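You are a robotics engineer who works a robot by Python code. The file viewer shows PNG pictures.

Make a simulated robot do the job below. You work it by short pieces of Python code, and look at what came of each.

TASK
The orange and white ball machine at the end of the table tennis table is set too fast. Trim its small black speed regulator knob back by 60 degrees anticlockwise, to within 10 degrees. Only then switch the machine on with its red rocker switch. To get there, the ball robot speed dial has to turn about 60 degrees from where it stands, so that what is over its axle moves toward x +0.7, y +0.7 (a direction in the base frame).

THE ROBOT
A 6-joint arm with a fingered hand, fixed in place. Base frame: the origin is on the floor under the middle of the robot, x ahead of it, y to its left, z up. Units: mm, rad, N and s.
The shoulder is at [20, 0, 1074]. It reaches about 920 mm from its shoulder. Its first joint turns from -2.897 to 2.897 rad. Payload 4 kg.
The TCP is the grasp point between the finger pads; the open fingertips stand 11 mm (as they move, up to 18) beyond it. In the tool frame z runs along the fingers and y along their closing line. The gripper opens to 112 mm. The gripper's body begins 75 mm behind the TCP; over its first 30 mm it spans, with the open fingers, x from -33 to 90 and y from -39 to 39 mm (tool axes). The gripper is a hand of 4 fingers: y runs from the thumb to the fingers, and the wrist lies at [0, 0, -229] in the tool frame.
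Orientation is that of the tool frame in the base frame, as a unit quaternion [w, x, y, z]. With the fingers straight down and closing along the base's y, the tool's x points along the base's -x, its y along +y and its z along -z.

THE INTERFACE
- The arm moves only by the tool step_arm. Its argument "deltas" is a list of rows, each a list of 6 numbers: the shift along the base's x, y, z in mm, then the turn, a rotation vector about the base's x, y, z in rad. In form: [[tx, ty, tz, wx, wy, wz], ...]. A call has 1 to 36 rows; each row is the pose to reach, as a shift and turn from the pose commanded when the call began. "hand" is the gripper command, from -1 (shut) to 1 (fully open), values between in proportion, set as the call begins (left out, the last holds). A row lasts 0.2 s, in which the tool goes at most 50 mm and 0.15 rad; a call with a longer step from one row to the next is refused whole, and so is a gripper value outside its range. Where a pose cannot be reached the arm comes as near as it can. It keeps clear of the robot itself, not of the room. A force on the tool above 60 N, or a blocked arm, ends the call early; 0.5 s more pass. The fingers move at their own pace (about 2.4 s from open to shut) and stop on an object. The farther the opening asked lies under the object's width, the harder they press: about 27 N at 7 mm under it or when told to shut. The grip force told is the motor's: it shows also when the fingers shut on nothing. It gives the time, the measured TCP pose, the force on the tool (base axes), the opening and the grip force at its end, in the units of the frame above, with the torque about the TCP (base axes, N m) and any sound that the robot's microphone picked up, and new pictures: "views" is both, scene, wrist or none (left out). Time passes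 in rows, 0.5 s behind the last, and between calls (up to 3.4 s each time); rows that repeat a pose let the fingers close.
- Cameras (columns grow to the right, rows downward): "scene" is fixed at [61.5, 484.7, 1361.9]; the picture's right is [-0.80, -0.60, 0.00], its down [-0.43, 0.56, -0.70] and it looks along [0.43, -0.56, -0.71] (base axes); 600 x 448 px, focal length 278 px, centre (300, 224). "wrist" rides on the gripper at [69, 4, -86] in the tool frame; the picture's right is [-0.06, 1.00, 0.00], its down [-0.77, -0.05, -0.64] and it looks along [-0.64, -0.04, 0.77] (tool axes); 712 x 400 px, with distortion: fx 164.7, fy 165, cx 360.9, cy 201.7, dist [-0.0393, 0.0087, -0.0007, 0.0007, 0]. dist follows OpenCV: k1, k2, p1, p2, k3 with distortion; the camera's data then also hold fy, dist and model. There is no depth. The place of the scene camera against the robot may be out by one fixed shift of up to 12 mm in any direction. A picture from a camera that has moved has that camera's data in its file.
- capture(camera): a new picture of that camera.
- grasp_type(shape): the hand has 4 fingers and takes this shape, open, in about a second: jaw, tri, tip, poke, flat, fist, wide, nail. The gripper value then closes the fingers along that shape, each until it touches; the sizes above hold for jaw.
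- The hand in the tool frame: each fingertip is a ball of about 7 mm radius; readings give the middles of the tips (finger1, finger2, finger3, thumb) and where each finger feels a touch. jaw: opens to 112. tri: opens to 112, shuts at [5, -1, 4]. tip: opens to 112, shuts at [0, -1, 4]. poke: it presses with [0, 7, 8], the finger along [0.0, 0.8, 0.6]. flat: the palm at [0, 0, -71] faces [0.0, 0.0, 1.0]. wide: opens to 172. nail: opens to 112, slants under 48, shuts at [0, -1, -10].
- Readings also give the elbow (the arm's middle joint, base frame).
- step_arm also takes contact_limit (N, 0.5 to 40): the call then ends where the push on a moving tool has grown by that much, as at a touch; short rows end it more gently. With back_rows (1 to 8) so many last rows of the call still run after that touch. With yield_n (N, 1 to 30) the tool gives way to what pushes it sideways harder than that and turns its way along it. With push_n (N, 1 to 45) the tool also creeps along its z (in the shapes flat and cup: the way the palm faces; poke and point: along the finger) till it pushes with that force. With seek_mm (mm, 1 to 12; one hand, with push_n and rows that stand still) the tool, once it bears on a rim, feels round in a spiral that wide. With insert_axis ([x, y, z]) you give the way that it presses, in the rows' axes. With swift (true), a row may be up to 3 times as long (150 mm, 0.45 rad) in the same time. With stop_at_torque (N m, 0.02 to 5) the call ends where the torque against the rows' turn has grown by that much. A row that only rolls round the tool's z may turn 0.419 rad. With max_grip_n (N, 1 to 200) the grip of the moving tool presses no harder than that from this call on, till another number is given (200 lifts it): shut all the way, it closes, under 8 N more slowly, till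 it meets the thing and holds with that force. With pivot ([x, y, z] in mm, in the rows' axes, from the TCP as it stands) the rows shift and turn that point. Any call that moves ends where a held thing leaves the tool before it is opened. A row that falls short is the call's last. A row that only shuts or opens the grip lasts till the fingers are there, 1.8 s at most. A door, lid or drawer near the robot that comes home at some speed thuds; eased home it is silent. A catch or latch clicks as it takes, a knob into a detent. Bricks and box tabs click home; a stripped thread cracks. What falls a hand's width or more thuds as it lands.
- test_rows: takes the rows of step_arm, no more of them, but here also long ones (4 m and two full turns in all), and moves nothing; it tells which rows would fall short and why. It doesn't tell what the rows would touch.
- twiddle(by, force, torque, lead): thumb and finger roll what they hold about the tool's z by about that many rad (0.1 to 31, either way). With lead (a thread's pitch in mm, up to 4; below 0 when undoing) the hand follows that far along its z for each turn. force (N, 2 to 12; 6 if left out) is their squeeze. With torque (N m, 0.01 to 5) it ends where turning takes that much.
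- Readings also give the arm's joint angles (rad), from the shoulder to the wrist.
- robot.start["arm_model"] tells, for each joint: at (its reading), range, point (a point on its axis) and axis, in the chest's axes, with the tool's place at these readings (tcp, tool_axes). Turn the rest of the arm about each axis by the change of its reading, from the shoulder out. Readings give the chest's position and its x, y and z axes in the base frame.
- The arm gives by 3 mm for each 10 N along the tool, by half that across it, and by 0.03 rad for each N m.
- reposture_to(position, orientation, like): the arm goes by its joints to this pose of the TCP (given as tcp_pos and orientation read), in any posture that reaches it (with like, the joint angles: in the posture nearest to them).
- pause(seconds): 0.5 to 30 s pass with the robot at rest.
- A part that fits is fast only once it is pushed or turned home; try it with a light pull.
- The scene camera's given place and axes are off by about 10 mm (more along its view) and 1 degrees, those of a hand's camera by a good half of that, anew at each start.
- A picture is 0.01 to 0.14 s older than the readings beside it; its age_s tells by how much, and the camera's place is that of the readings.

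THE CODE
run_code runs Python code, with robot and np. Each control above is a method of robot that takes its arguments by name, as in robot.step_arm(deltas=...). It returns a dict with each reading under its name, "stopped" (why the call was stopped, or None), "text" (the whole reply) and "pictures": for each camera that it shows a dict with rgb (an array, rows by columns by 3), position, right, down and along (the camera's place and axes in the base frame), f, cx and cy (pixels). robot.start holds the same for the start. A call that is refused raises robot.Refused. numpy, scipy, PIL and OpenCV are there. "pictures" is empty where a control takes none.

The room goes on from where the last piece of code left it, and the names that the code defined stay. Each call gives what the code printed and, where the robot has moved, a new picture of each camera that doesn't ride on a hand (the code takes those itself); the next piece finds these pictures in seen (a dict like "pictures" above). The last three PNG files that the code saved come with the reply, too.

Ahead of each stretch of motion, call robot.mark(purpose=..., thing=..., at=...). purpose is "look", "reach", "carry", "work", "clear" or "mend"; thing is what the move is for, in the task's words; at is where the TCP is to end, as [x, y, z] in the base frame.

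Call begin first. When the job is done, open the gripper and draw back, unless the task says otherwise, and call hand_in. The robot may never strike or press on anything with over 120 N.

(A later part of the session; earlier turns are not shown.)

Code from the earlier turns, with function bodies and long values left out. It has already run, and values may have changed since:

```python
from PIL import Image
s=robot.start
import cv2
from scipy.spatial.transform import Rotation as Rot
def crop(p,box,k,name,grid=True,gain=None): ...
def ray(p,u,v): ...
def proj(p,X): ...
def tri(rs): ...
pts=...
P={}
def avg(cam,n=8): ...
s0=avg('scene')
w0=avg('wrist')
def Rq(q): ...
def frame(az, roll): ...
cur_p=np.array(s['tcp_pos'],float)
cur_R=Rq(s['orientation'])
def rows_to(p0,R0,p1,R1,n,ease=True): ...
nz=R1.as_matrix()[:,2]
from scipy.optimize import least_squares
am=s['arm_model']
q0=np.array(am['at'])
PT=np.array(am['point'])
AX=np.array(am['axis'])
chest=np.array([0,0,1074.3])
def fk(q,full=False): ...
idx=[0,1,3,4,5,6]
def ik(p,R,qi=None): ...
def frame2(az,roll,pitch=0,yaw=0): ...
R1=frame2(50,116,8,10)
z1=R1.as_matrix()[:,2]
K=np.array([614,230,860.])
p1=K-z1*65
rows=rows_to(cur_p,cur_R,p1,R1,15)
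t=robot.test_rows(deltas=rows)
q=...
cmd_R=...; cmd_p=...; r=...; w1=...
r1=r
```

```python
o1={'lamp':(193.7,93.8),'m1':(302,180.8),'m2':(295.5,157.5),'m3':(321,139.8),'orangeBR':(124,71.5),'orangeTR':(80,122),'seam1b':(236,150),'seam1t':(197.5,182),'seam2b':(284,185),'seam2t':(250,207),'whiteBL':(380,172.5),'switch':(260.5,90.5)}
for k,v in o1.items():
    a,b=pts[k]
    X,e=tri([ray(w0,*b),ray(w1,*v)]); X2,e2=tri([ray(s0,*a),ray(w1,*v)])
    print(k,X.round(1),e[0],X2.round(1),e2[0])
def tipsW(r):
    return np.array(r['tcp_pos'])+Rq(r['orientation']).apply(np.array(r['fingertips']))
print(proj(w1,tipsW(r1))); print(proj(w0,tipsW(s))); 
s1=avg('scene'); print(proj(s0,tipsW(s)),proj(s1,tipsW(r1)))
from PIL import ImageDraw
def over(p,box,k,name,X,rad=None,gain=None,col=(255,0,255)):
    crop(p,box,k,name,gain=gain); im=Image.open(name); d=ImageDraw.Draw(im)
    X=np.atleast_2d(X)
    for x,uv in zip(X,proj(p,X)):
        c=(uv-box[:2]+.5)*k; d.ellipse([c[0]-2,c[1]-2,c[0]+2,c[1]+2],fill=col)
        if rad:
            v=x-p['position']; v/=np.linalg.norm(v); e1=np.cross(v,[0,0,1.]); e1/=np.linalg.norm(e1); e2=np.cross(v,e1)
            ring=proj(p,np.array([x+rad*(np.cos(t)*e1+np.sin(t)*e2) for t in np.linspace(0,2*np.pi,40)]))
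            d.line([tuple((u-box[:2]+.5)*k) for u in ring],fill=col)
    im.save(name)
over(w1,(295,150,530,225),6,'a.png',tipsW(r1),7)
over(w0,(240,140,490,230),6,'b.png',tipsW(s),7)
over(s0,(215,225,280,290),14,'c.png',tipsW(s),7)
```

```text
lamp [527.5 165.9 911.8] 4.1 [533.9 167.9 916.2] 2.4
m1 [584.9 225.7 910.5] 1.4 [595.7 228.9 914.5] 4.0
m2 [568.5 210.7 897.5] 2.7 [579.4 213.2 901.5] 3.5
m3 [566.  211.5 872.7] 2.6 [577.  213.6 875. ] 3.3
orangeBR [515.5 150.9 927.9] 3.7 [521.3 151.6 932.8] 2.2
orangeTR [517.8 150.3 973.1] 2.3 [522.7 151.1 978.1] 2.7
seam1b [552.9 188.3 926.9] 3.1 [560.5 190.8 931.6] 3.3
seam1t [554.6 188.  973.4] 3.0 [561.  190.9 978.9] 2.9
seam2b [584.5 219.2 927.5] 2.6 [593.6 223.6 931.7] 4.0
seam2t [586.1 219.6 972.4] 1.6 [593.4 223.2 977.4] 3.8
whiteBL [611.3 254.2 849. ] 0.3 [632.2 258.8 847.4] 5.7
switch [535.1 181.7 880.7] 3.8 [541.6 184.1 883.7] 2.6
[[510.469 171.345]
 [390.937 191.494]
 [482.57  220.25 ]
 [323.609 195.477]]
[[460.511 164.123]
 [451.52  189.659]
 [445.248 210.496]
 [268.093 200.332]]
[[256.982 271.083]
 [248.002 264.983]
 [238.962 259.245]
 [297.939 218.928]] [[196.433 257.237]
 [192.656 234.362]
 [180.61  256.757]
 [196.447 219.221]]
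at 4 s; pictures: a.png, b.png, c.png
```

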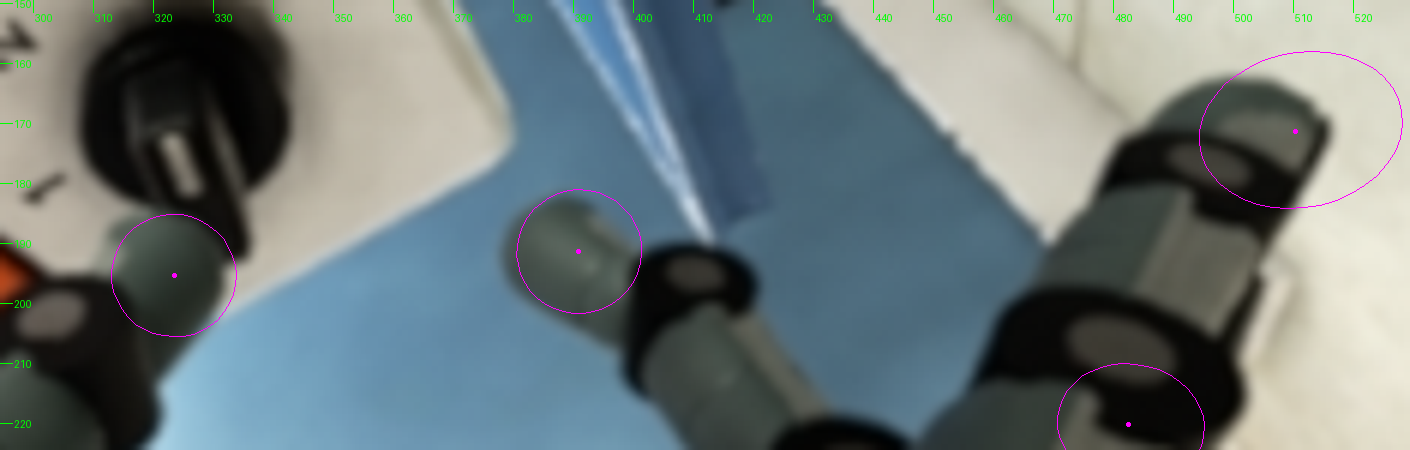

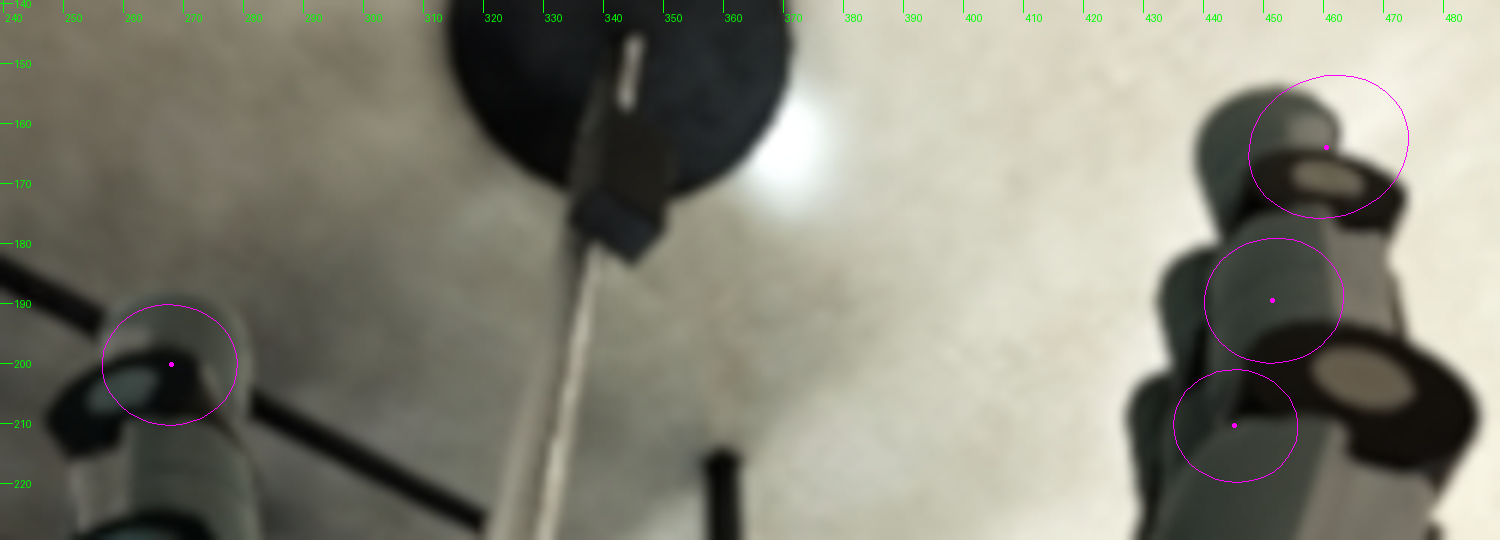

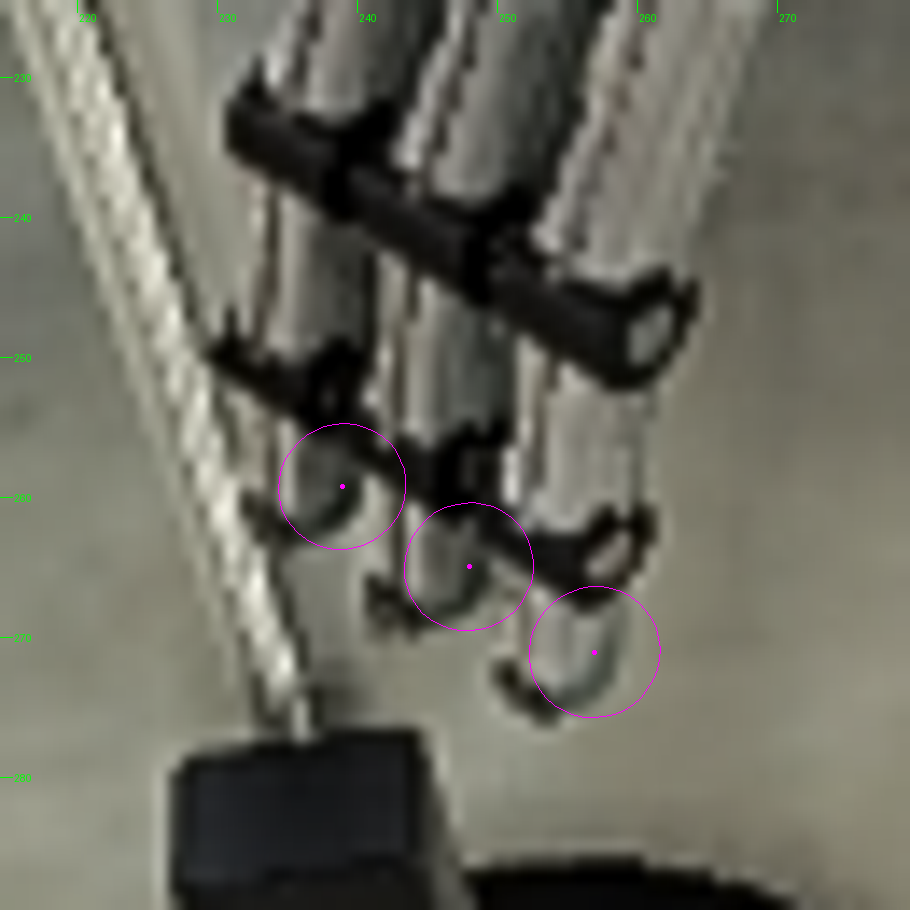

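```python
def adj(p,c):
    # c: shift (cam axes, mm), rot (cam axes, rad)
    M=np.c_[p['right'],p['down'],p['along']]; U,_,Vt=np.linalg.svd(M); M=U@Vt
    M2=M@Rot.from_rotvec(c[3:6]).as_matrix(); q=dict(p)
    q['position']=p['position']+M@c[:3]; q['right'],q['down'],q['along']=M2.T; return q
views={'s0':s0,'w0':w0,'w1':w1}
obs=[]
for k,(a,b) in pts.items():
    if k in('knob','whiteBR','whiteBL','switch'): continue
    sg=0.5 if k in('lamp','m1','m2','m3') else 0.8
    obs+= [('s0',k,a,sg),('w0',k,b,sg)]
    if k in o1: obs.append(('w1',k,o1[k],sg*1.3))
# rocker corners
obs+=[('w1','rTR',(229.3,93.5),.8),('w1','rTL',(256.5,120),.8),('w1','rBR',(266.5,58.5),.8),('w1','rBL',(291,90.5),.8),
('s0','rTL',(215.6,205.8),.6),('s0','rTR',(222.6,205),.6),('s0','rBL',(218.3,213.5),.6),('s0','rBR',(225.3,212.8),.6),
('w1','O',(271.3,84.5),.5),('s0','O',(221,212),.6),('w1','I',(251.7,101.3),.5),('s0','I',(219.8,208.3),.6),('w0','I',(330.8,249.5),.7),('w0','O',(330.5,244.3),1),
('w1','ptr',(324.7,177),.6),('s0','ptr',(195,216.8),.6),('w0','ptr',(355.8,255),1)]
tobs=[('w1',tipsW(r1)[3],(321.3,194.7),1),('w1',tipsW(r1)[1],(387.7,192),1),('w1',tipsW(r1)[0],(500,175.5),2),
('w0',tipsW(s)[3],(269.3,200),1),('w0',tipsW(s)[0],(450.5,165.5),1.2),('w0',tipsW(s)[1],(443.5,190.5),1.2),('w0',tipsW(s)[2],(437.7,210.7),1.2),
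('s0',tipsW(s)[0],(254.3,271),1),('s0',tipsW(s)[1],(245.3,264.7),1),('s0',tipsW(s)[2],(236.3,258.7),1)]
def PF(az):
    left=np.array([np.cos(az),np.sin(az),0]); n=np.array([np.sin(az),-np.cos(az),0]); return np.c_[-left,[0,0,1.],-n]  # right, up, out
O0=np.array([585,228,885.])
def solve():
    names=sorted({o[1] for o in obs})
    X0=[]
    for k in names:
        rs=[ray(views[v],*uv) for v,kk,uv,_ in obs if kk==k]
        X0.append(PF(np.radians(46)).T@(tri(rs)[0]-O0) if len(rs)>1 else np.zeros(3))
    def unpack(x):
        cw,cs=x[:6],x[6:12]; az=x[12]; L=dict(zip(names,x[13:].reshape(-1,3)))
        V={k:adj(p,cs if k[0]=='s' else cw) for k,p in views.items()}
        return cw,cs,az,L,V
    def f(x):
        cw,cs,az,L,V=unpack(x); F=PF(az); res=[]
        for v,k,uv,sg in obs: res+=list((proj(V[v],O0+F@L[k])[0]-uv)/sg)
        for v,X,uv,sg in tobs: res+=list((proj(V[v],X)[0]-uv)/sg)
        res+=list(cw/[3,3,6,.01,.01,.01])+list(cs/[7,7,12,.017,.017,.017])
        for k in('m2','m3'): res.append((L[k][2]-L['m1'][2])/.2)
        res.append((L['lamp'][2]-L['m1'][2]-1)/1)
        og=['orangeBR','orangeBL','orangeTR','seam1b','seam1t','seam2b','seam2t']
        for k in og[1:]: res.append((L[k][2]-L[og[0]][2])/.6)
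        for a,b in(('orangeBR','orangeBL'),('seam1b','seam2b'),('seam1t','seam2t'),('orangeBR','seam1b'),('orangeTR','seam1t'),('rTR','rTL'),('rBR','rBL')): res.append((L[a][1]-L[b][1])/.5)
        for a,b in(('seam1b','seam1t'),('seam2b','seam2t'),('orangeBR','orangeTR'),('rTR','rBR'),('rTL','rBL'),('I','O')): res.append((L[a][0]-L[b][0])/.5)
        for a,b in(('rTR','rTL'),('rBR','rBL')): res.append((L[a][2]-L[b][2])/.3)
        return np.array(res)
    x0=np.r_[np.zeros(12),np.radians(46),np.ravel(X0)]
    so=least_squares(f,x0,x_scale='jac',loss='soft_l1')
    cov=np.linalg.inv(so.jac.T@so.jac); sd=np.sqrt(np.diag(cov))
    cw,cs,az,L,V=unpack(so.x)
    print('cost',so.cost,len(so.fun),'cw',cw,'cs',cs,'az',np.degrees(az),np.degrees(sd[12]))
    for i,k in enumerate(names): print(k,L[k].round(1),sd[13+3*i:16+3*i].round(1),(O0+PF(az)@L[k]).round(1))
    return cw,cs,az,L,V
cw,cs,az,L,V=solve()
F=PF(az); print('tips',(tipsW(r1)-O0)@F)
```

```text
cost 11.998503199949424 154 cw [ 2.542 -1.447 -5.797 -0.014  0.    -0.005] cs [ 3.131  1.391  1.242 -0.002  0.004  0.017] az 45.20204482972791 0.5903855539493295
I [65.7  4.2  2.6] [0.8 0.9 1.9] [536.9 183.3 889.2]
O [ 65.6 -10.8   0.4] [0.8 0.8 2.2] [538.5 181.7 874.2]
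lamp [83.8 30.1 -6.1] [0.8 1.  1.6] [530.3 164.3 915.1]
m1 [-4.  29.  -6.6] [1.3 1.1 1.5] [592.5 226.2 914. ]
m2 [18.7 15.6 -6.6] [1.1 1.  1.5] [576.5 210.1 900.6]
m3 [ 19.1 -11.3  -6.6] [1.1 0.8 1.5] [576.2 209.8 873.7]
orangeBL [-53.7  46.8  -8.4] [2.2 1.2 1.5] [628.9 260.2 931.8]
orangeBR [104.5  46.8  -8.5] [0.9 1.1 1.4] [517.4 147.9 931.8]
orangeTR [104.2  93.4  -8.7] [0.9 1.4 1.5] [517.8 147.9 978.4]
ptr [ 4.7 -1.1 18.4] [1.5 0.9 1.8] [568.7 237.6 883.9]
rBL [ 57.1 -17.2  -2.2] [0.9 0.8 2.1] [546.3 185.9 867.8]
rBR [ 74.7 -17.3  -2.2] [0.8 0.8 2.2] [533.9 173.4 867.7]
rTL [57.  11.6  0.6] [0.9 1.  1.9] [544.5 188.  896.6]
rTR [74.4 11.5  0.6] [0.8 1.  1.9] [532.2 175.6 896.5]
seam1b [48.4 46.6 -8.6] [0.9 1.1 1.5] [557.  187.5 931.6]
seam1t [48.4 93.6 -8.4] [0.9 1.4 1.5] [556.8 187.8 978.6]
seam2b [ 1.7 46.6 -8.6] [1.2 1.2 1.4] [589.9 220.7 931.6]
seam2t [ 1.7 93.5 -8.5] [1.2 1.4 1.4] [589.8 220.8 978.5]
tips [[-18.059 -99.5    68.519]
 [-14.169 -37.579  44.821]
 [-52.262 -83.27   74.969]
 [  4.524   3.545  35.083]]
at 4 s; pictures: none, as the robot has not moved
```

```python
def rect(p,out,c,half,k,name,gain=.55,lines=()):
    n=int(2*half*k); u=(np.arange(n)+.5)/k-half
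    U,W=np.meshgrid(u+c[0],-u+c[1]); X=O0+np.c_[U.ravel(),W.ravel(),np.full(U.size,out)]@F.T
    uv=proj(p,X).reshape(n,n,2).astype(np.float32)
    a=cv2.remap(p.get('rgbf',p['rgb']).astype(np.float32),uv[...,0],uv[...,1],cv2.INTER_CUBIC)
    im=Image.fromarray((255*(np.clip(a,0,255)/255)**gain).astype(np.uint8)); d=ImageDraw.Draw(im)
    T=lambda x,y:((x-c[0]+half)*k,(half-(y-c[1]))*k)
    for g in range(-200,200,5):
        x,y=T(g,g); d.line([(x,0),(x,8)],fill=(0,255,0)); d.text((x+2,8),str(g),fill=(0,255,0)); d.line([(0,y),(8,y)],fill=(0,255,0)); d.text((10,y-5),str(g),fill=(0,255,0))
    for ln in lines: d.line([T(*q) for q in ln],fill=(255,0,255))
    if name: im.save(name)
    return a
C=np.array([-4.3,2.2])
def spoke(a,r=32,C_=None):
    C_=C if C_ is None else C_
    v=np.array([np.sin(np.radians(a)),np.cos(np.radians(a))]); return [C_-v*r*.6,C_+v*r]
def circ(r): return [C+r*np.array([np.cos(t),np.sin(t)]) for t in np.linspace(0,2*np.pi,60)]
rect(V['w1'],-6.6,C,36,12,'a.png',lines=[spoke(0),spoke(60),spoke(120),circ(16)])
rect(V['w1'],18.4,C,30,14,'b.png',lines=[spoke(120),circ(16)])
rect(V['s0'],18.4,C,30,14,'c.png',lines=[spoke(120),circ(16)])
```

```text
at 4 s; pictures: a.png, b.png, c.png
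```

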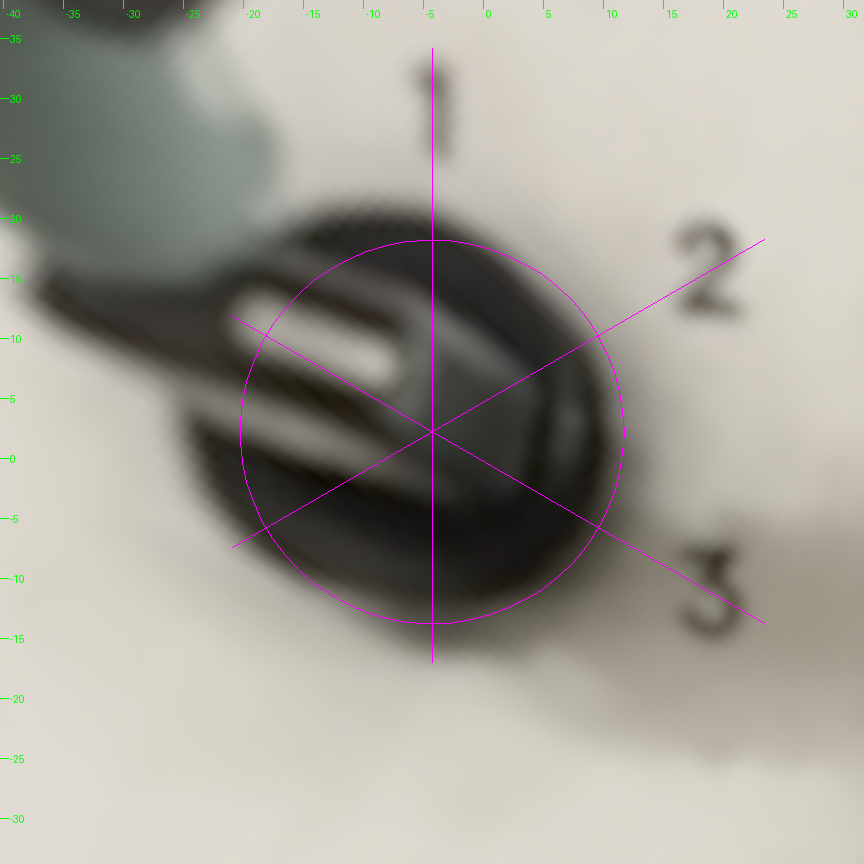

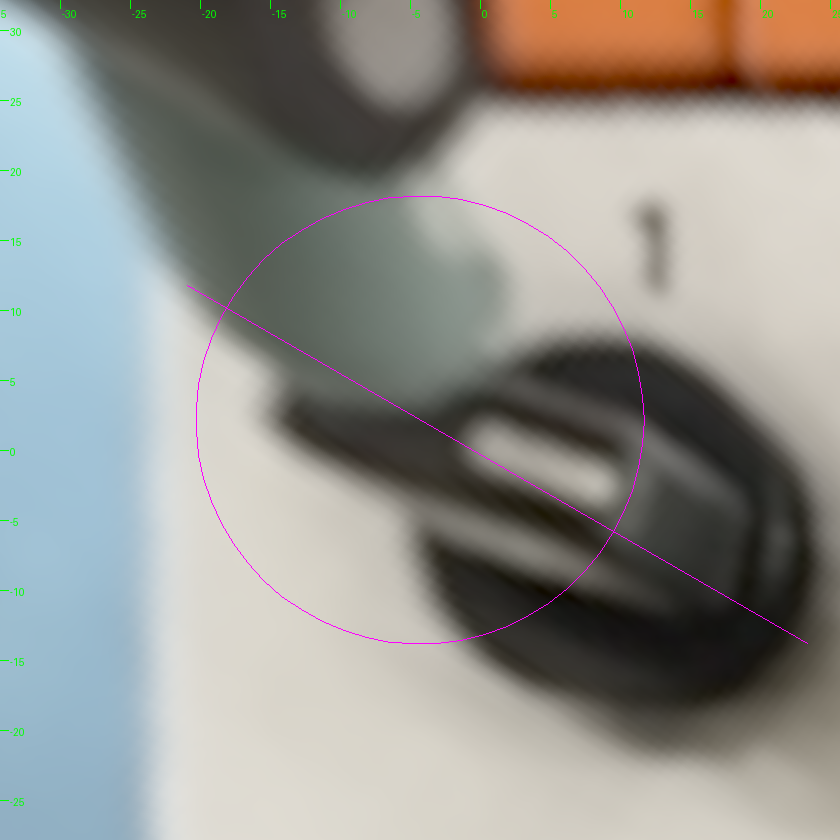

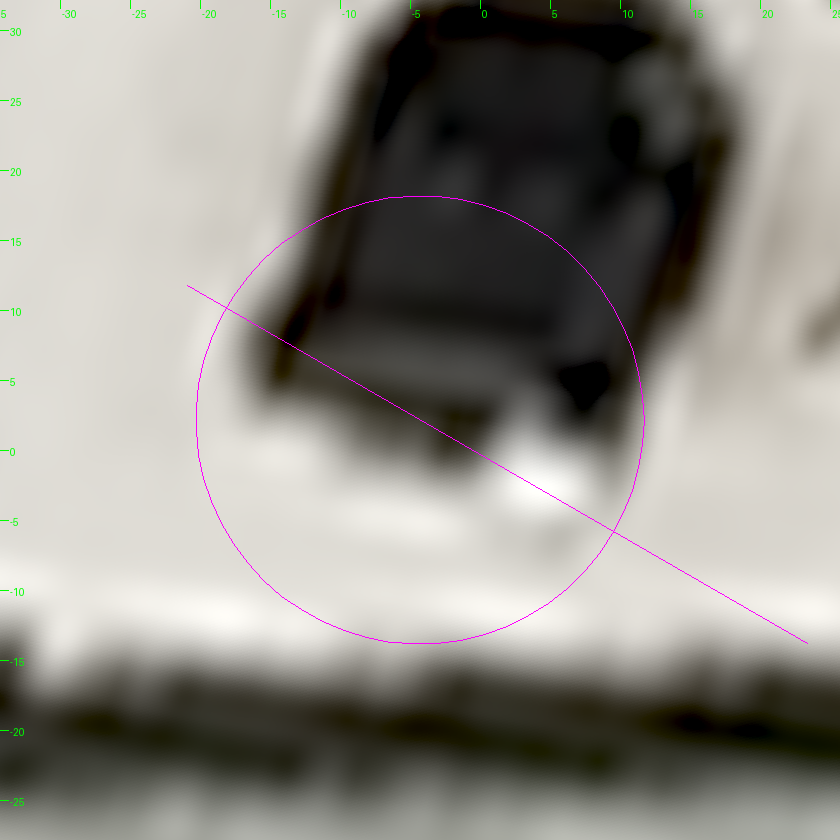

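```python
AZ=np.degrees(az); nin=-F[:,2]
def W(x,y,o): return O0+F@np.array([x,y,o])
def lean(roll,tilt,dirn):
    # wrist displaced toward clock direction dirn by tilt deg
    d=F@np.array([np.sin(np.radians(dirn)),np.cos(np.radians(dirn)),0])
    ax=np.cross(F[:,2],d)
    return Rot.from_rotvec(ax*np.radians(tilt))*frame(AZ,roll)
qn=np.array(r1['joint angles'])
print('now z in panel',Rq(r1['orientation']).as_matrix().T@F)
G=W(C[0],C[1],12.5)
for tilt in (8,10,12,14,16):
    out=[]
    for dirn in (0,15,30,45,60,75,90):
        R=lean(118,tilt,dirn); q,c=ik(G-R.apply([0,0,3.6]),R,qn); out.append(q[4])
    print(tilt,np.array(out))
# pointer angle
def ptr_angle(p,out=19,c=None,thr=.5):
    k=10; half=20
    a=rect(p,out,C,half,k,None).mean(2)
    n=a.shape[0]; u=(np.arange(n)+.5)/k-half; U,Wv=np.meshgrid(u+C[0],-u+C[1])
    from scipy import ndimage as ni
    i=np.argmin((U-c[0])**2+(Wv-c[1])**2); pk=a.ravel()[i]
    lab,_=ni.label(a>pk*thr); m=lab==lab.ravel()[i]; w_=(a-pk*thr)*m
    mx,my=(U*w_).sum()/w_.sum(),(Wv*w_).sum()/w_.sum()
    cv=np.cov(np.c_[U[m],Wv[m]].T,aweights=w_[m]); e,v=np.linalg.eigh(cv)
    return np.round([mx,my],1),round(np.degrees(np.arctan2(v[0,1],v[1,1]))%180,1),np.sqrt(e)
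for th in(.55,.65,.75): print(ptr_angle(V['w1'],19,(4.5,-1),th))
```

```text
now z in panel [[ 0.885 -0.435 -0.167]
 [-0.393 -0.89   0.23 ]
 [-0.249 -0.138 -0.959]]
8 [1.547 1.52  1.508 1.509 1.523 1.546 1.576]
10 [1.516 1.482 1.468 1.472 1.491 1.522 1.561]
12 [1.484 1.444 1.429 1.436 1.462 1.501 1.548]
14 [1.451 1.406 1.39  1.401 1.433 1.481 1.538]
16 [1.418 1.367 1.352 1.366 1.406 1.464 1.531]
(array([ 5.5, -1.5]), np.float64(109.6), array([0.629, 2.825]))
(array([ 5.6, -1.6]), np.float64(109.6), array([0.557, 2.745]))
(array([ 5.8, -1.6]), np.float64(109.5), array([0.483, 2.653]))
at 4 s; pictures: none, as the robot has not moved
```

```python
def path(wps,p0=None,R0=None):
    p0=cmd_p if p0 is None else p0; R0=cmd_R if R0 is None else R0
    return [list(p-p0)+list((R*R0.inv()).as_rotvec()) for p,R in wps]
def sl(Ra,Rb,t): return Rot.from_rotvec((Rb*Ra.inv()).as_rotvec()*t)*Ra
Rg=lean(110,15,62)
MID=np.array([0.15,-0.5,3.6])
mids=[(-4.7,-13,39),(-4.5,-7,36.5),(-4.3,-1.5,32),(-4.3,1.5,26),(-4.3,2.2,20),(-4.3,2.2,16),(-4.3,2.2,14)]
wps=[]
for i,m in enumerate(mids):
    R=sl(cmd_R,Rg,min(1,(i+1)/4)); wps.append((W(*m)-R.apply(MID),R))
rows=path(wps); print(np.array(rows)); t=robot.test_rows(deltas=rows); print(t['text'])
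if 'every row is in reach' in t['text']:
    robot.mark(purpose='reach',thing='speed regulator knob',at=wps[-1][0].tolist())
    r2=robot.step_arm(deltas=rows,contact_limit=4); print(r2['text'])
    if not r2['stopped']: cmd_p,cmd_R=wps[-1]
    w2=avg('wrist'); Image.fromarray(w2['rgb']).resize((1424,800),Image.BICUBIC).save('w1.png')
    over(adj(w2,cw),(300,140,410,230),10,'a.png',tipsW(r2)[[1,3]],7,gain=.55)
    rect(adj(w2,cw),19,C,32,14,'b.png',lines=[spoke(110),circ(14.6)])
    print((tipsW(r2)-O0)@F)
```

```text
[[ -0.567  -1.24    3.052  -0.022   0.008  -0.004]
 [  1.074  -3.131   9.028  -0.043   0.015  -0.007]
 [  4.135  -6.432  14.504  -0.065   0.023  -0.011]
 [  8.4   -10.649  17.48   -0.086   0.031  -0.014]
 [ 12.658 -14.877  18.18   -0.086   0.031  -0.014]
 [ 15.496 -17.695  18.18   -0.086   0.031  -0.014]
 [ 16.915 -19.104  18.18   -0.086   0.031  -0.014]]
every row is in reach
fingertips at the last pose, as now bent (base frame): [[565.0, 264.0, 803.0], [581.0, 249.0, 865.0], [585.0, 293.0, 816.0], [576.0, 233.0, 909.0]]
time: 6.5
tcp_pos: [575.0, 242.2, 888.2]
orientation: [0.423, -0.241, 0.709, -0.51]
contact_force: [-0.1, 0.2, -0.7]
moment: [0.01, 0.01, 0.01]
finger_gap: 33.3
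grasp_force: 0.1
shape: tip
fingertips: [[19.5, 84.7, -9.1], [0.0, 22.6, 4.1], [-18.9, 85.2, -9.0], [0.3, -23.6, 3.1]]
joint angles: [-0.935, 1.353, 0.0, 1.424, 1.426, -0.035, -1.58]
elbow: [246.0, 308.6, 1118.8]
joints allow a turn about the tool's z of: [4.538, -1.396]
chest position: [-0.5, -0.2, 1074.7]
chest axes: [[1.0, 0.0, 0.0], [0.0, 1.0, 0.0], [0.0, 0.0, 1.0]]
[[-10.238 -81.135  38.845]
 [-11.221 -18.255  17.49 ]
 [-45.723 -68.015  45.44 ]
 [  4.12   24.6     9.513]]
at 7 s; pictures: scene, w1.png, a.png, b.png
```

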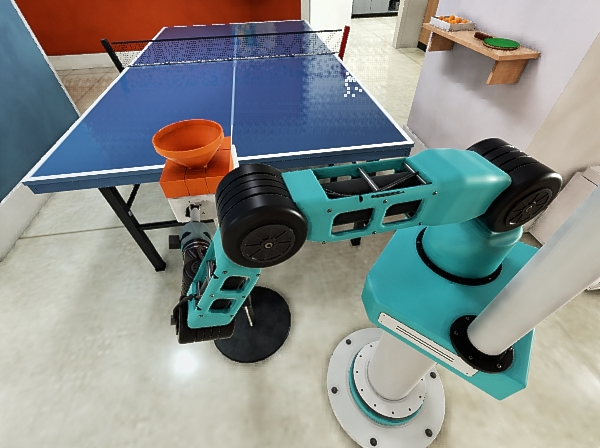

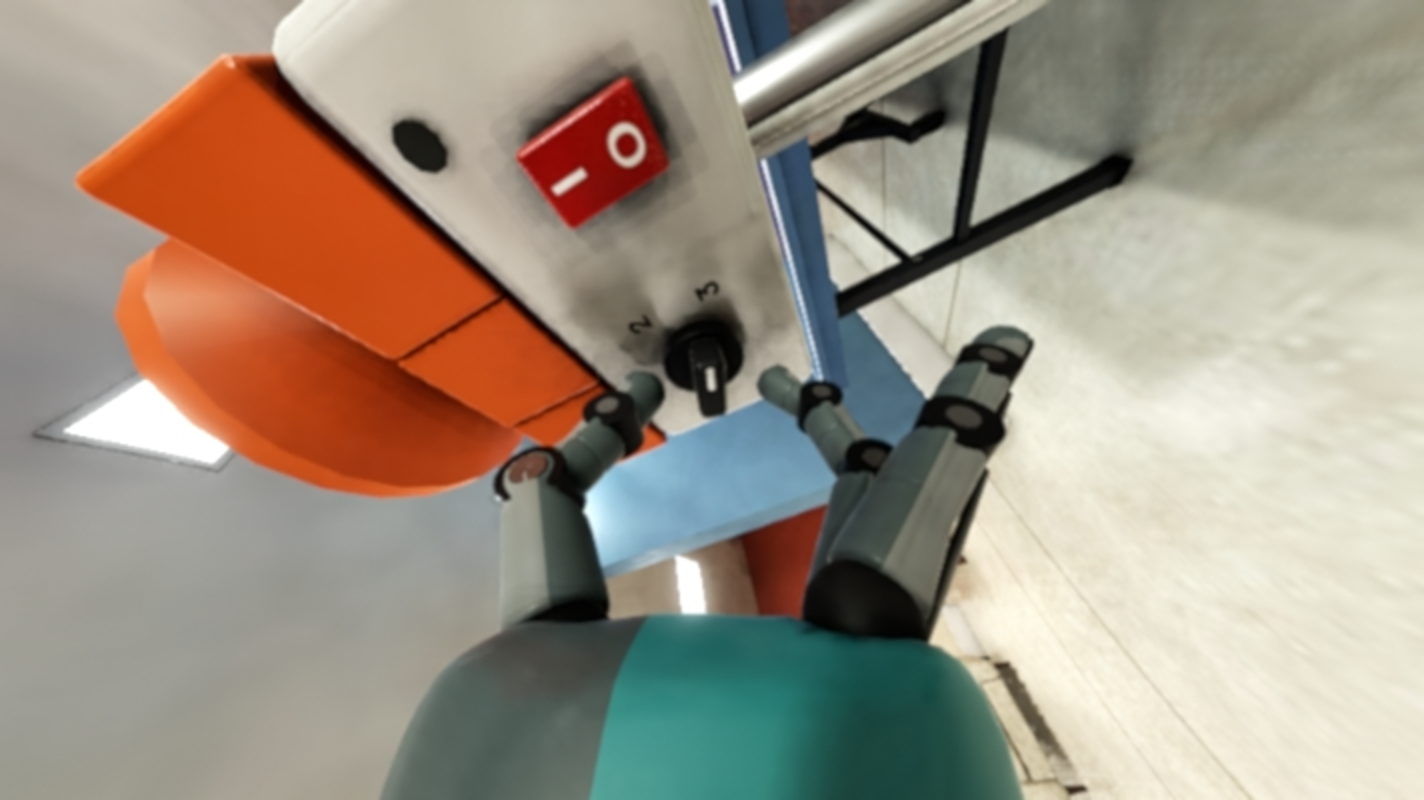

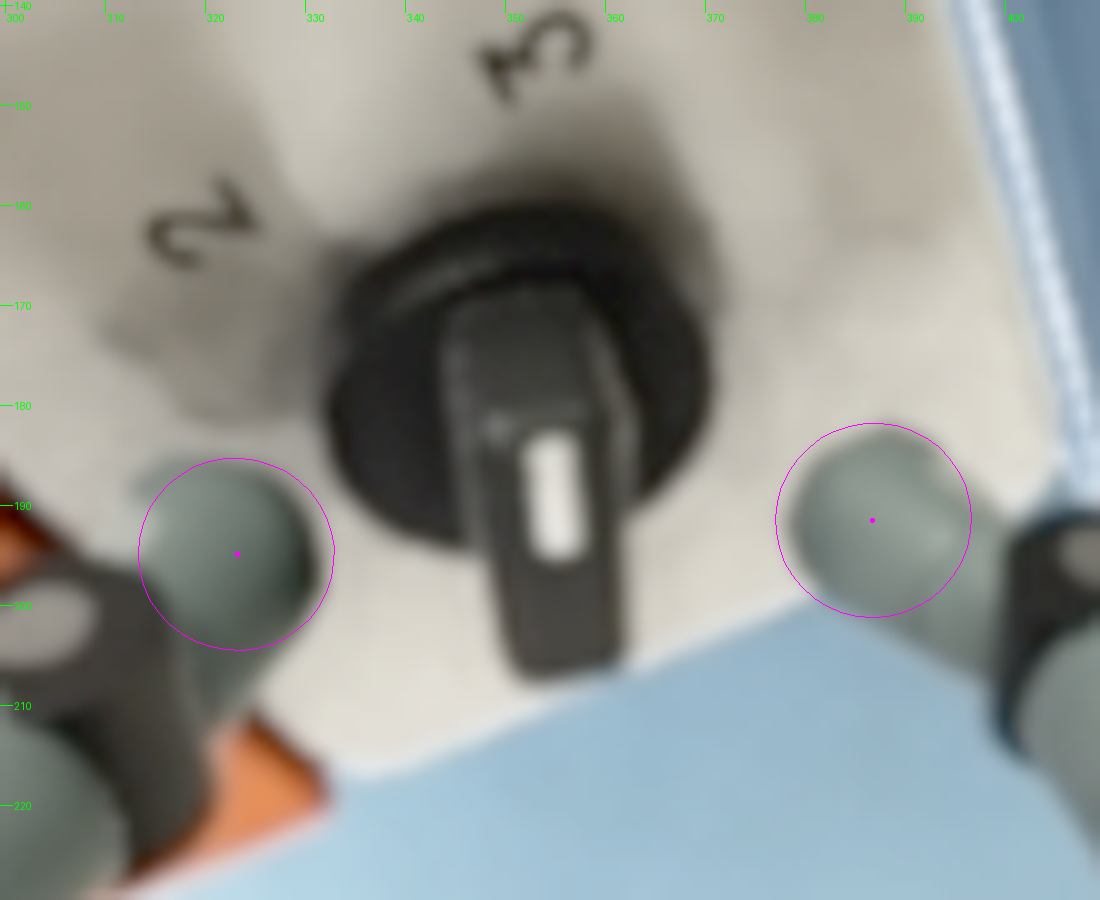

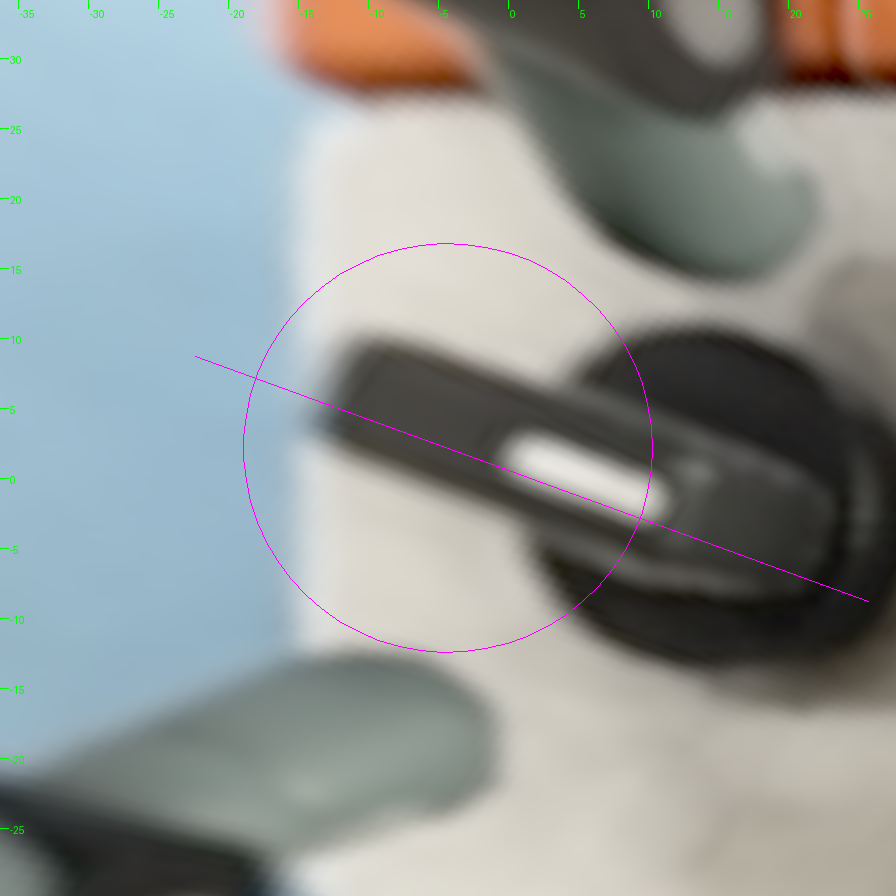

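```python
from scipy import ndimage as ni
def blob(p,uv,rad,dark=True,fr=.5):
    a=p['rgbf'].min(2) if not dark else p['rgbf'].mean(2)
    Y,X=np.mgrid[:a.shape[0],:a.shape[1]]; m=np.hypot(X-uv[0],Y-uv[1])<rad
    b=-a if dark else a
    ring=(np.hypot(X-uv[0],Y-uv[1])<rad+1.5)&~m
    bg=np.median(b[ring]); w_=np.clip(b-bg-(b[m].max()-bg)*.3,0,None)*m
    return (round((X*w_).sum()/w_.sum(),2),round((Y*w_).sum()/w_.sum(),2))
print(blob(w2,(210,72.5),19),blob(w2,(319.5,162.3),8),blob(w2,(353.5,145),8),blob(w2,(285,91.5),12,False),blob(w2,(313,72.5),15,False),blob(w2,(355,189),9,False))
print(blob(w1,(193.7,93.8),15),blob(w1,(295.5,157.5),7.5),blob(w1,(321,139.8),7),blob(w1,(251.7,101.3),10,False),blob(w1,(271.3,84.5),12,False),blob(w1,(324.7,177),7,False))
crop(w2,(30,15,345,240),4,'a.png'); crop(w2,(250,30,345,120),10,'b.png')
```

```text
(np.float64(209.81), np.float64(72.25)) (np.float64(319.94), np.float64(163.1)) (np.float64(352.71), np.float64(145.78)) (np.float64(284.09), np.float64(90.5)) (np.float64(312.54), np.float64(71.61)) (np.float64(355.11), np.float64(189.49))
(np.float64(194.14), np.float64(93.88)) (np.float64(295.69), np.float64(157.24)) (np.float64(320.44), np.float64(140.22)) (np.float64(251.63), np.float64(101.51)) (np.float64(271.3), np.float64(84.46)) (np.float64(324.48), np.float64(176.38))
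at 7 s; pictures: a.png, b.png
```

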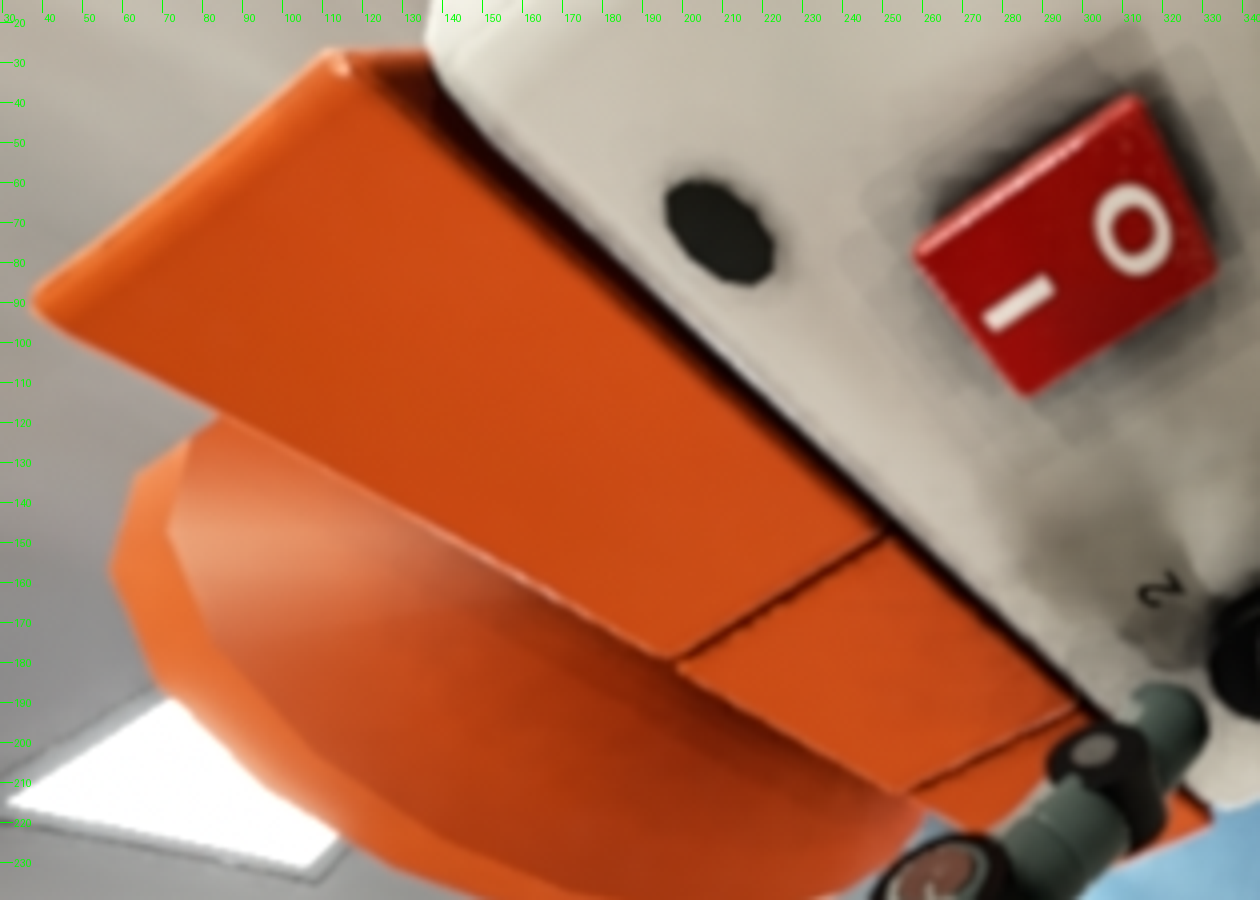

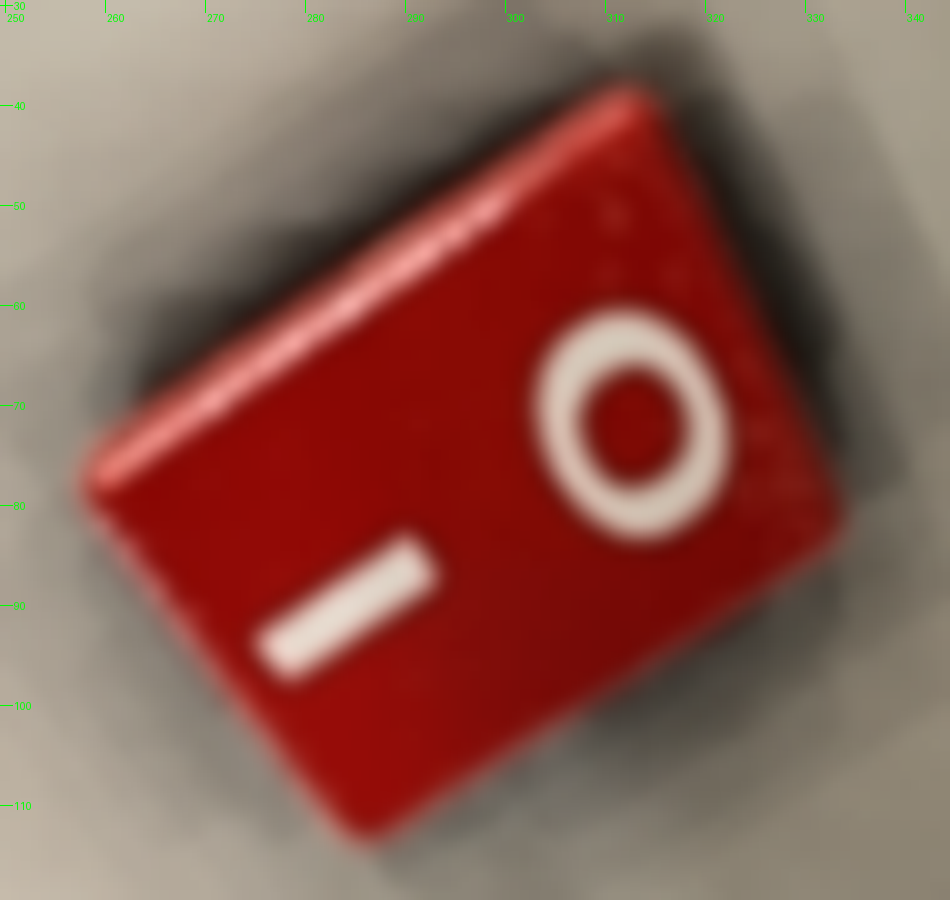

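```python
views['w2']=w2
obs=[o for o in obs if not(o[0]=='w1' and o[1] in('lamp','m2','m3','I','O','ptr'))]
obs+=[('w1','lamp',(194.14,93.88),.4),('w1','m2',(295.69,157.24),.4),('w1','m3',(320.44,140.22),.5),('w1','I',(251.63,101.51),.4),('w1','O',(271.3,84.46),.4),('w1','ptr',(324.6,176.8),.5),
('w2','lamp',(209.81,72.25),.4),('w2','m2',(319.94,163.1),.4),('w2','m3',(352.71,145.78),.5),('w2','I',(284.09,90.5),.4),('w2','O',(312.54,71.61),.4),('w2','ptr',(355.05,189.3),.4),
('w2','rTR',(257,77),.8),('w2','rTL',(286,114.7),.8),('w2','rBR',(313.3,36.7),.8),('w2','rBL',(334.3,82.3),.8),
('w2','orangeBR',(113,27),1.5),('w2','orangeTR',(36.5,89.5),1.3),('w2','seam1b',(251.5,148.3),1),('w2','seam1t',(198,180),1),('w2','seam2b',(299,192),1),('w2','seam2t',(256,212.5),1)]
cw,cs,az,L,V=solve(); F=PF(az); AZ=np.degrees(az)
print('tips',(tipsW(r2)-O0)@F)
def knob_over(p,box,k,name,C,base,hd,ht,ang,rd=14.6,hl=13.5,th=4.6):
    crop(p,box,k,name,gain=.55); im=Image.open(name); d=ImageDraw.Draw(im)
    def ln(P3,col): d.line([tuple((u-box[:2]+.5)*k) for u in proj(p,O0+np.array(P3)@F.T)],fill=col)
    T=np.linspace(0,2*np.pi,50)
    for h in(0,hd): ln([[C[0]+rd*np.cos(t),C[1]+rd*np.sin(t),base+h] for t in T],(255,0,255))
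    a=np.array([np.sin(np.radians(ang)),np.cos(np.radians(ang))]); b=np.array([-a[1],a[0]])
    for h in(hd,ht): ln([[*(C+a*hl*i+b*th*j),base+h] for i,j in((1,1),(1,-1),(-1,-1),(-1,1),(1,1))],(0,255,255))
    im.save(name)
m=np.array([L[k][:2] for k in('m1','m2','m3')]); Cm=m[0]+m[2]-m[1]; print('centre from marks',Cm)
base=L['m2'][2]
knob_over(V['w2'],(320,145,385,215),14,'a.png',Cm,base,7,L['ptr'][2]-base,110)
knob_over(V['w1'],(295,135,360,205),14,'b.png',Cm,base,7,L['ptr'][2]-base,110)
knob_over(V['s0'],(180,200,205,222),36,'c.png',Cm,base,7,L['ptr'][2]-base,110)
```

```text
cost 38.83965832081516 186 cw [ 5.161 -0.924 -6.45  -0.012 -0.017 -0.022] cs [ 2.92   1.843 -3.025  0.001  0.006  0.015] az 44.976007640565065 0.5620853385185409
I [66.1  6.3  0.9] [0.7 0.7 1.9] [537.6 181.9 891.3]
O [66.1 -9.4 -1.8] [0.7 0.6 1.8] [539.5 180.  875.6]
lamp [84.9 32.5 -6.5] [0.7 0.8 1.3] [529.5 163.4 917.5]
m1 [-4.  30.5 -6.6] [1.1 0.9 1.2] [592.5 226.2 915.5]
m2 [18.5 17.3 -6.6] [0.9 0.7 1.2] [576.6 210.3 902.3]
m3 [19.2 -9.5 -6.6] [0.9 0.6 1.2] [576.  209.8 875.5]
orangeBL [-52.6  48.7  -7. ] [2.  1.  1.4] [627.2 260.3 933.7]
orangeBR [106.1  48.8  -7. ] [0.8 0.8 1.2] [514.9 148.1 933.8]
orangeTR [106.2  96.8  -6.9] [0.8 1.1 1.4] [514.8 148.1 981.8]
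ptr [ 4.2 -0.2 18.2] [1.2 0.6 1.3] [569.1 237.9 884.8]
rBL [ 57.5 -16.3  -3.6] [0.8 0.6 1.7] [546.8 184.8 868.7]
rBR [ 75.6 -16.3  -3.6] [0.7 0.6 1.7] [534.  172.  868.7]
rTL [57.2 13.2  0.3] [0.7 0.7 1.6] [544.4 187.8 898.2]
rTR [75.3 13.2  0.3] [0.7 0.7 1.6] [531.6 175.  898.2]
seam1b [48.9 48.6 -7.4] [0.8 0.8 1.3] [555.7 188.2 933.6]
seam1t [48.9 96.8 -6.7] [0.8 1.  1.3] [555.1 188.7 981.8]
seam2b [ 1.9 48.6 -7.2] [1.  0.8 1.2] [588.8 221.6 933.6]
seam2t [ 1.8 96.5 -7. ] [1.  1.1 1.2] [588.7 221.8 981.5]
tips [[-10.084 -81.135  38.885]
 [-11.152 -18.255  17.534]
 [-45.543 -68.015  45.62 ]
 [  4.158  24.6     9.497]]
centre from marks [-3.231  3.713]
at 7 s; pictures: a.png, b.png, c.png
```

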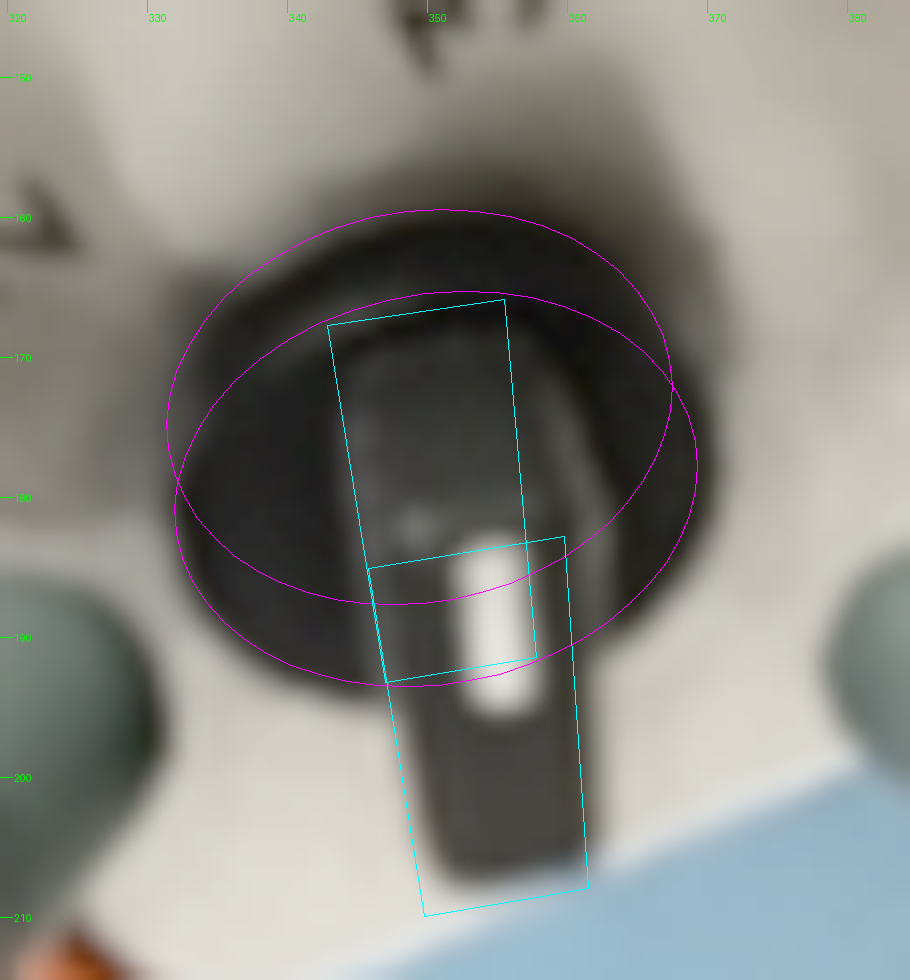

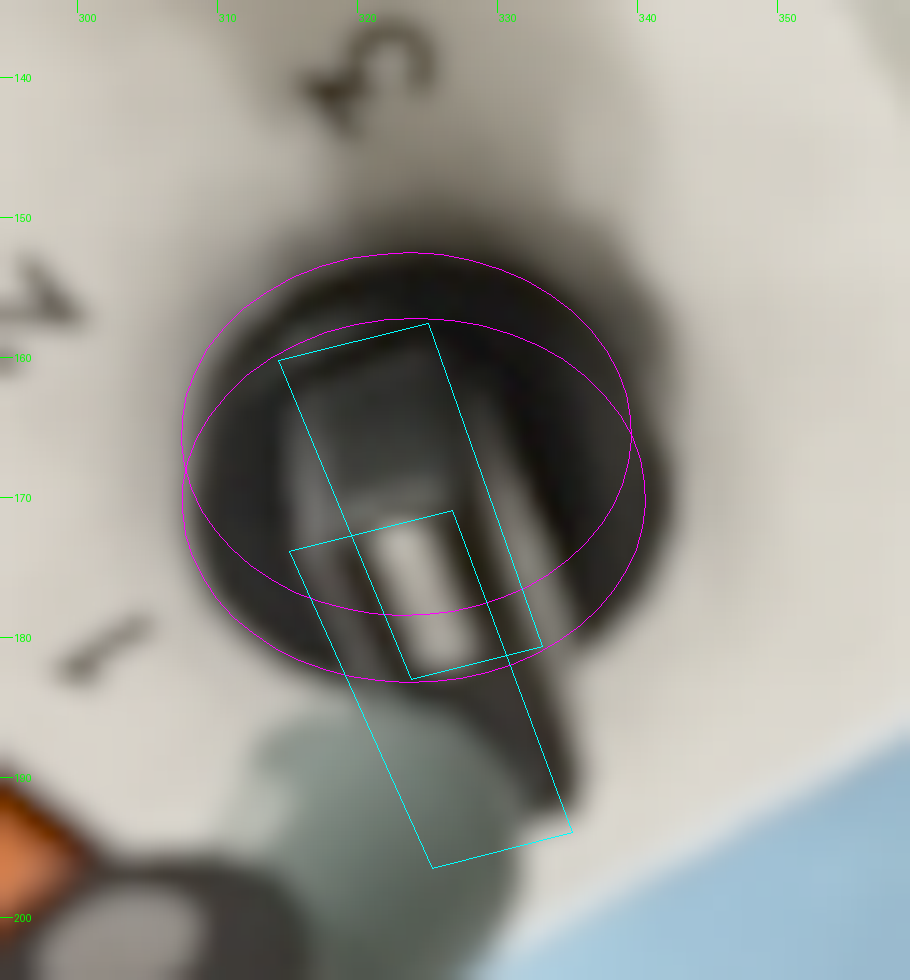

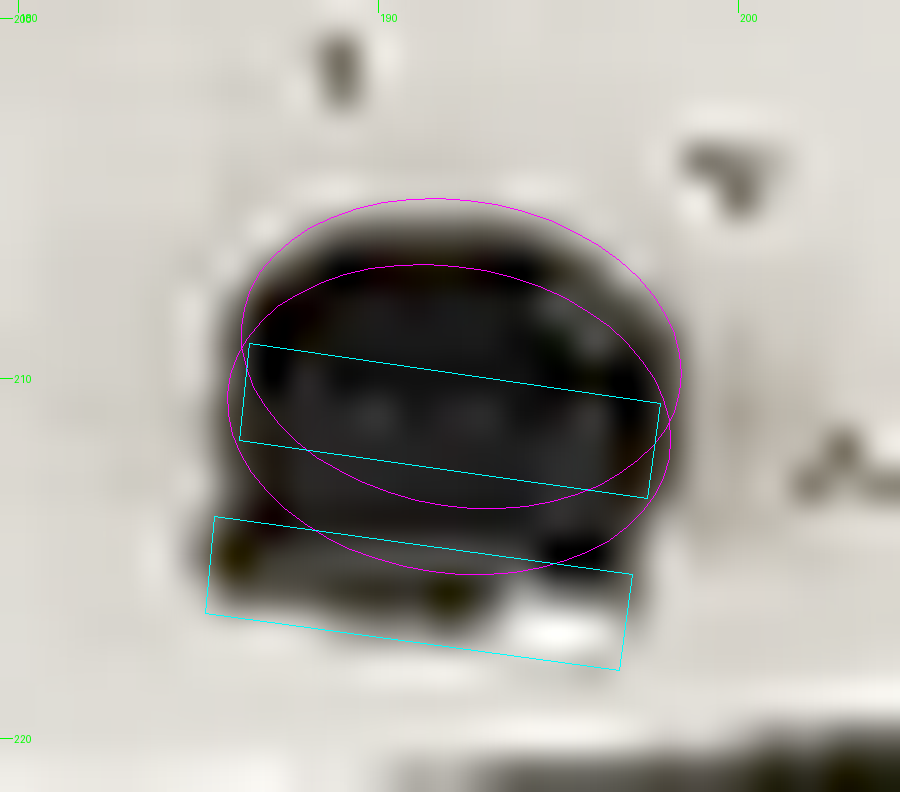

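```python
C=np.array([-3.8,2.9])
for p_,c_ in((V['w1'],(4.5,-.5)),(V['w2'],(4.5,-.5))): print('start angle',ptr_angle(p_,L['ptr'][2],c_,.6))
mid=tipsW(r2)[[1,3]].mean(0); d=W(C[0],C[1],10.7)-mid; print(d)
rows=[list(d)+[0,0,0]]*5
robot.mark(purpose='reach',thing='speed regulator knob',at=(cmd_p+d).tolist())
r3=robot.step_arm(deltas=rows,hand=-1,max_grip_n=18); print(r3['text'])
cmd_p=cmd_p+d
w3=avg('wrist'); print((tipsW(r3)-O0)@F)
over(adj(w3,cw),(300,140,410,230),10,'a.png',tipsW(r3)[[1,3]],7,gain=.55)
print(ptr_angle(adj(w3,cw),L['ptr'][2],(4.5,-.5),.6))
```

```text
start angle (array([ 4.6, -0.6]), np.float64(109.7), array([0.581, 2.812]))
start angle (array([3.8, 0.1]), np.float64(110.3), array([0.588, 2.694]))
[ 2.204 -1.777 -0.272]
time: 8.0
tcp_pos: [577.2, 241.7, 887.2]
orientation: [0.424, -0.24, 0.709, -0.511]
contact_force: [-0.1, 0.1, 1.6]
mean force: [-0.47, 0.05, 0.58]
moment: [-0.09, -0.07, -0.05]
finger_gap: 10.8
grasp_force: 17.9
shape: tip
fingertips: [[19.4, 83.6, -7.5], [-0.5, 10.5, 4.0], [-19.5, 84.3, -8.3], [-0.2, -15.2, 2.8]]
touch: [-, [0.3, 6.9, 3.4], -, [1.4, -16.8, 12.1]]
joint angles: [-0.932, 1.353, 0.0, 1.424, 1.426, -0.038, -1.578]
elbow: [250.0, 308.9, 1120.5]
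joints allow a turn about the tool's z of: [4.538, -1.396]
chest position: [-0.5, -0.2, 1074.7]
chest axes: [[1.0, 0.0, 0.0], [0.0, 1.0, 0.0], [0.0, 0.0, 1.0]]
[[-11.588 -81.302  35.05 ]
 [ -8.932  -7.833  13.438]
 [-47.345 -68.026  42.763]
 [ -0.092  16.028   9.627]]
(array([ 5.7, -1.7]), np.float64(109.4), array([0.602, 2.708]))
at 8 s; pictures: scene, a.png
```

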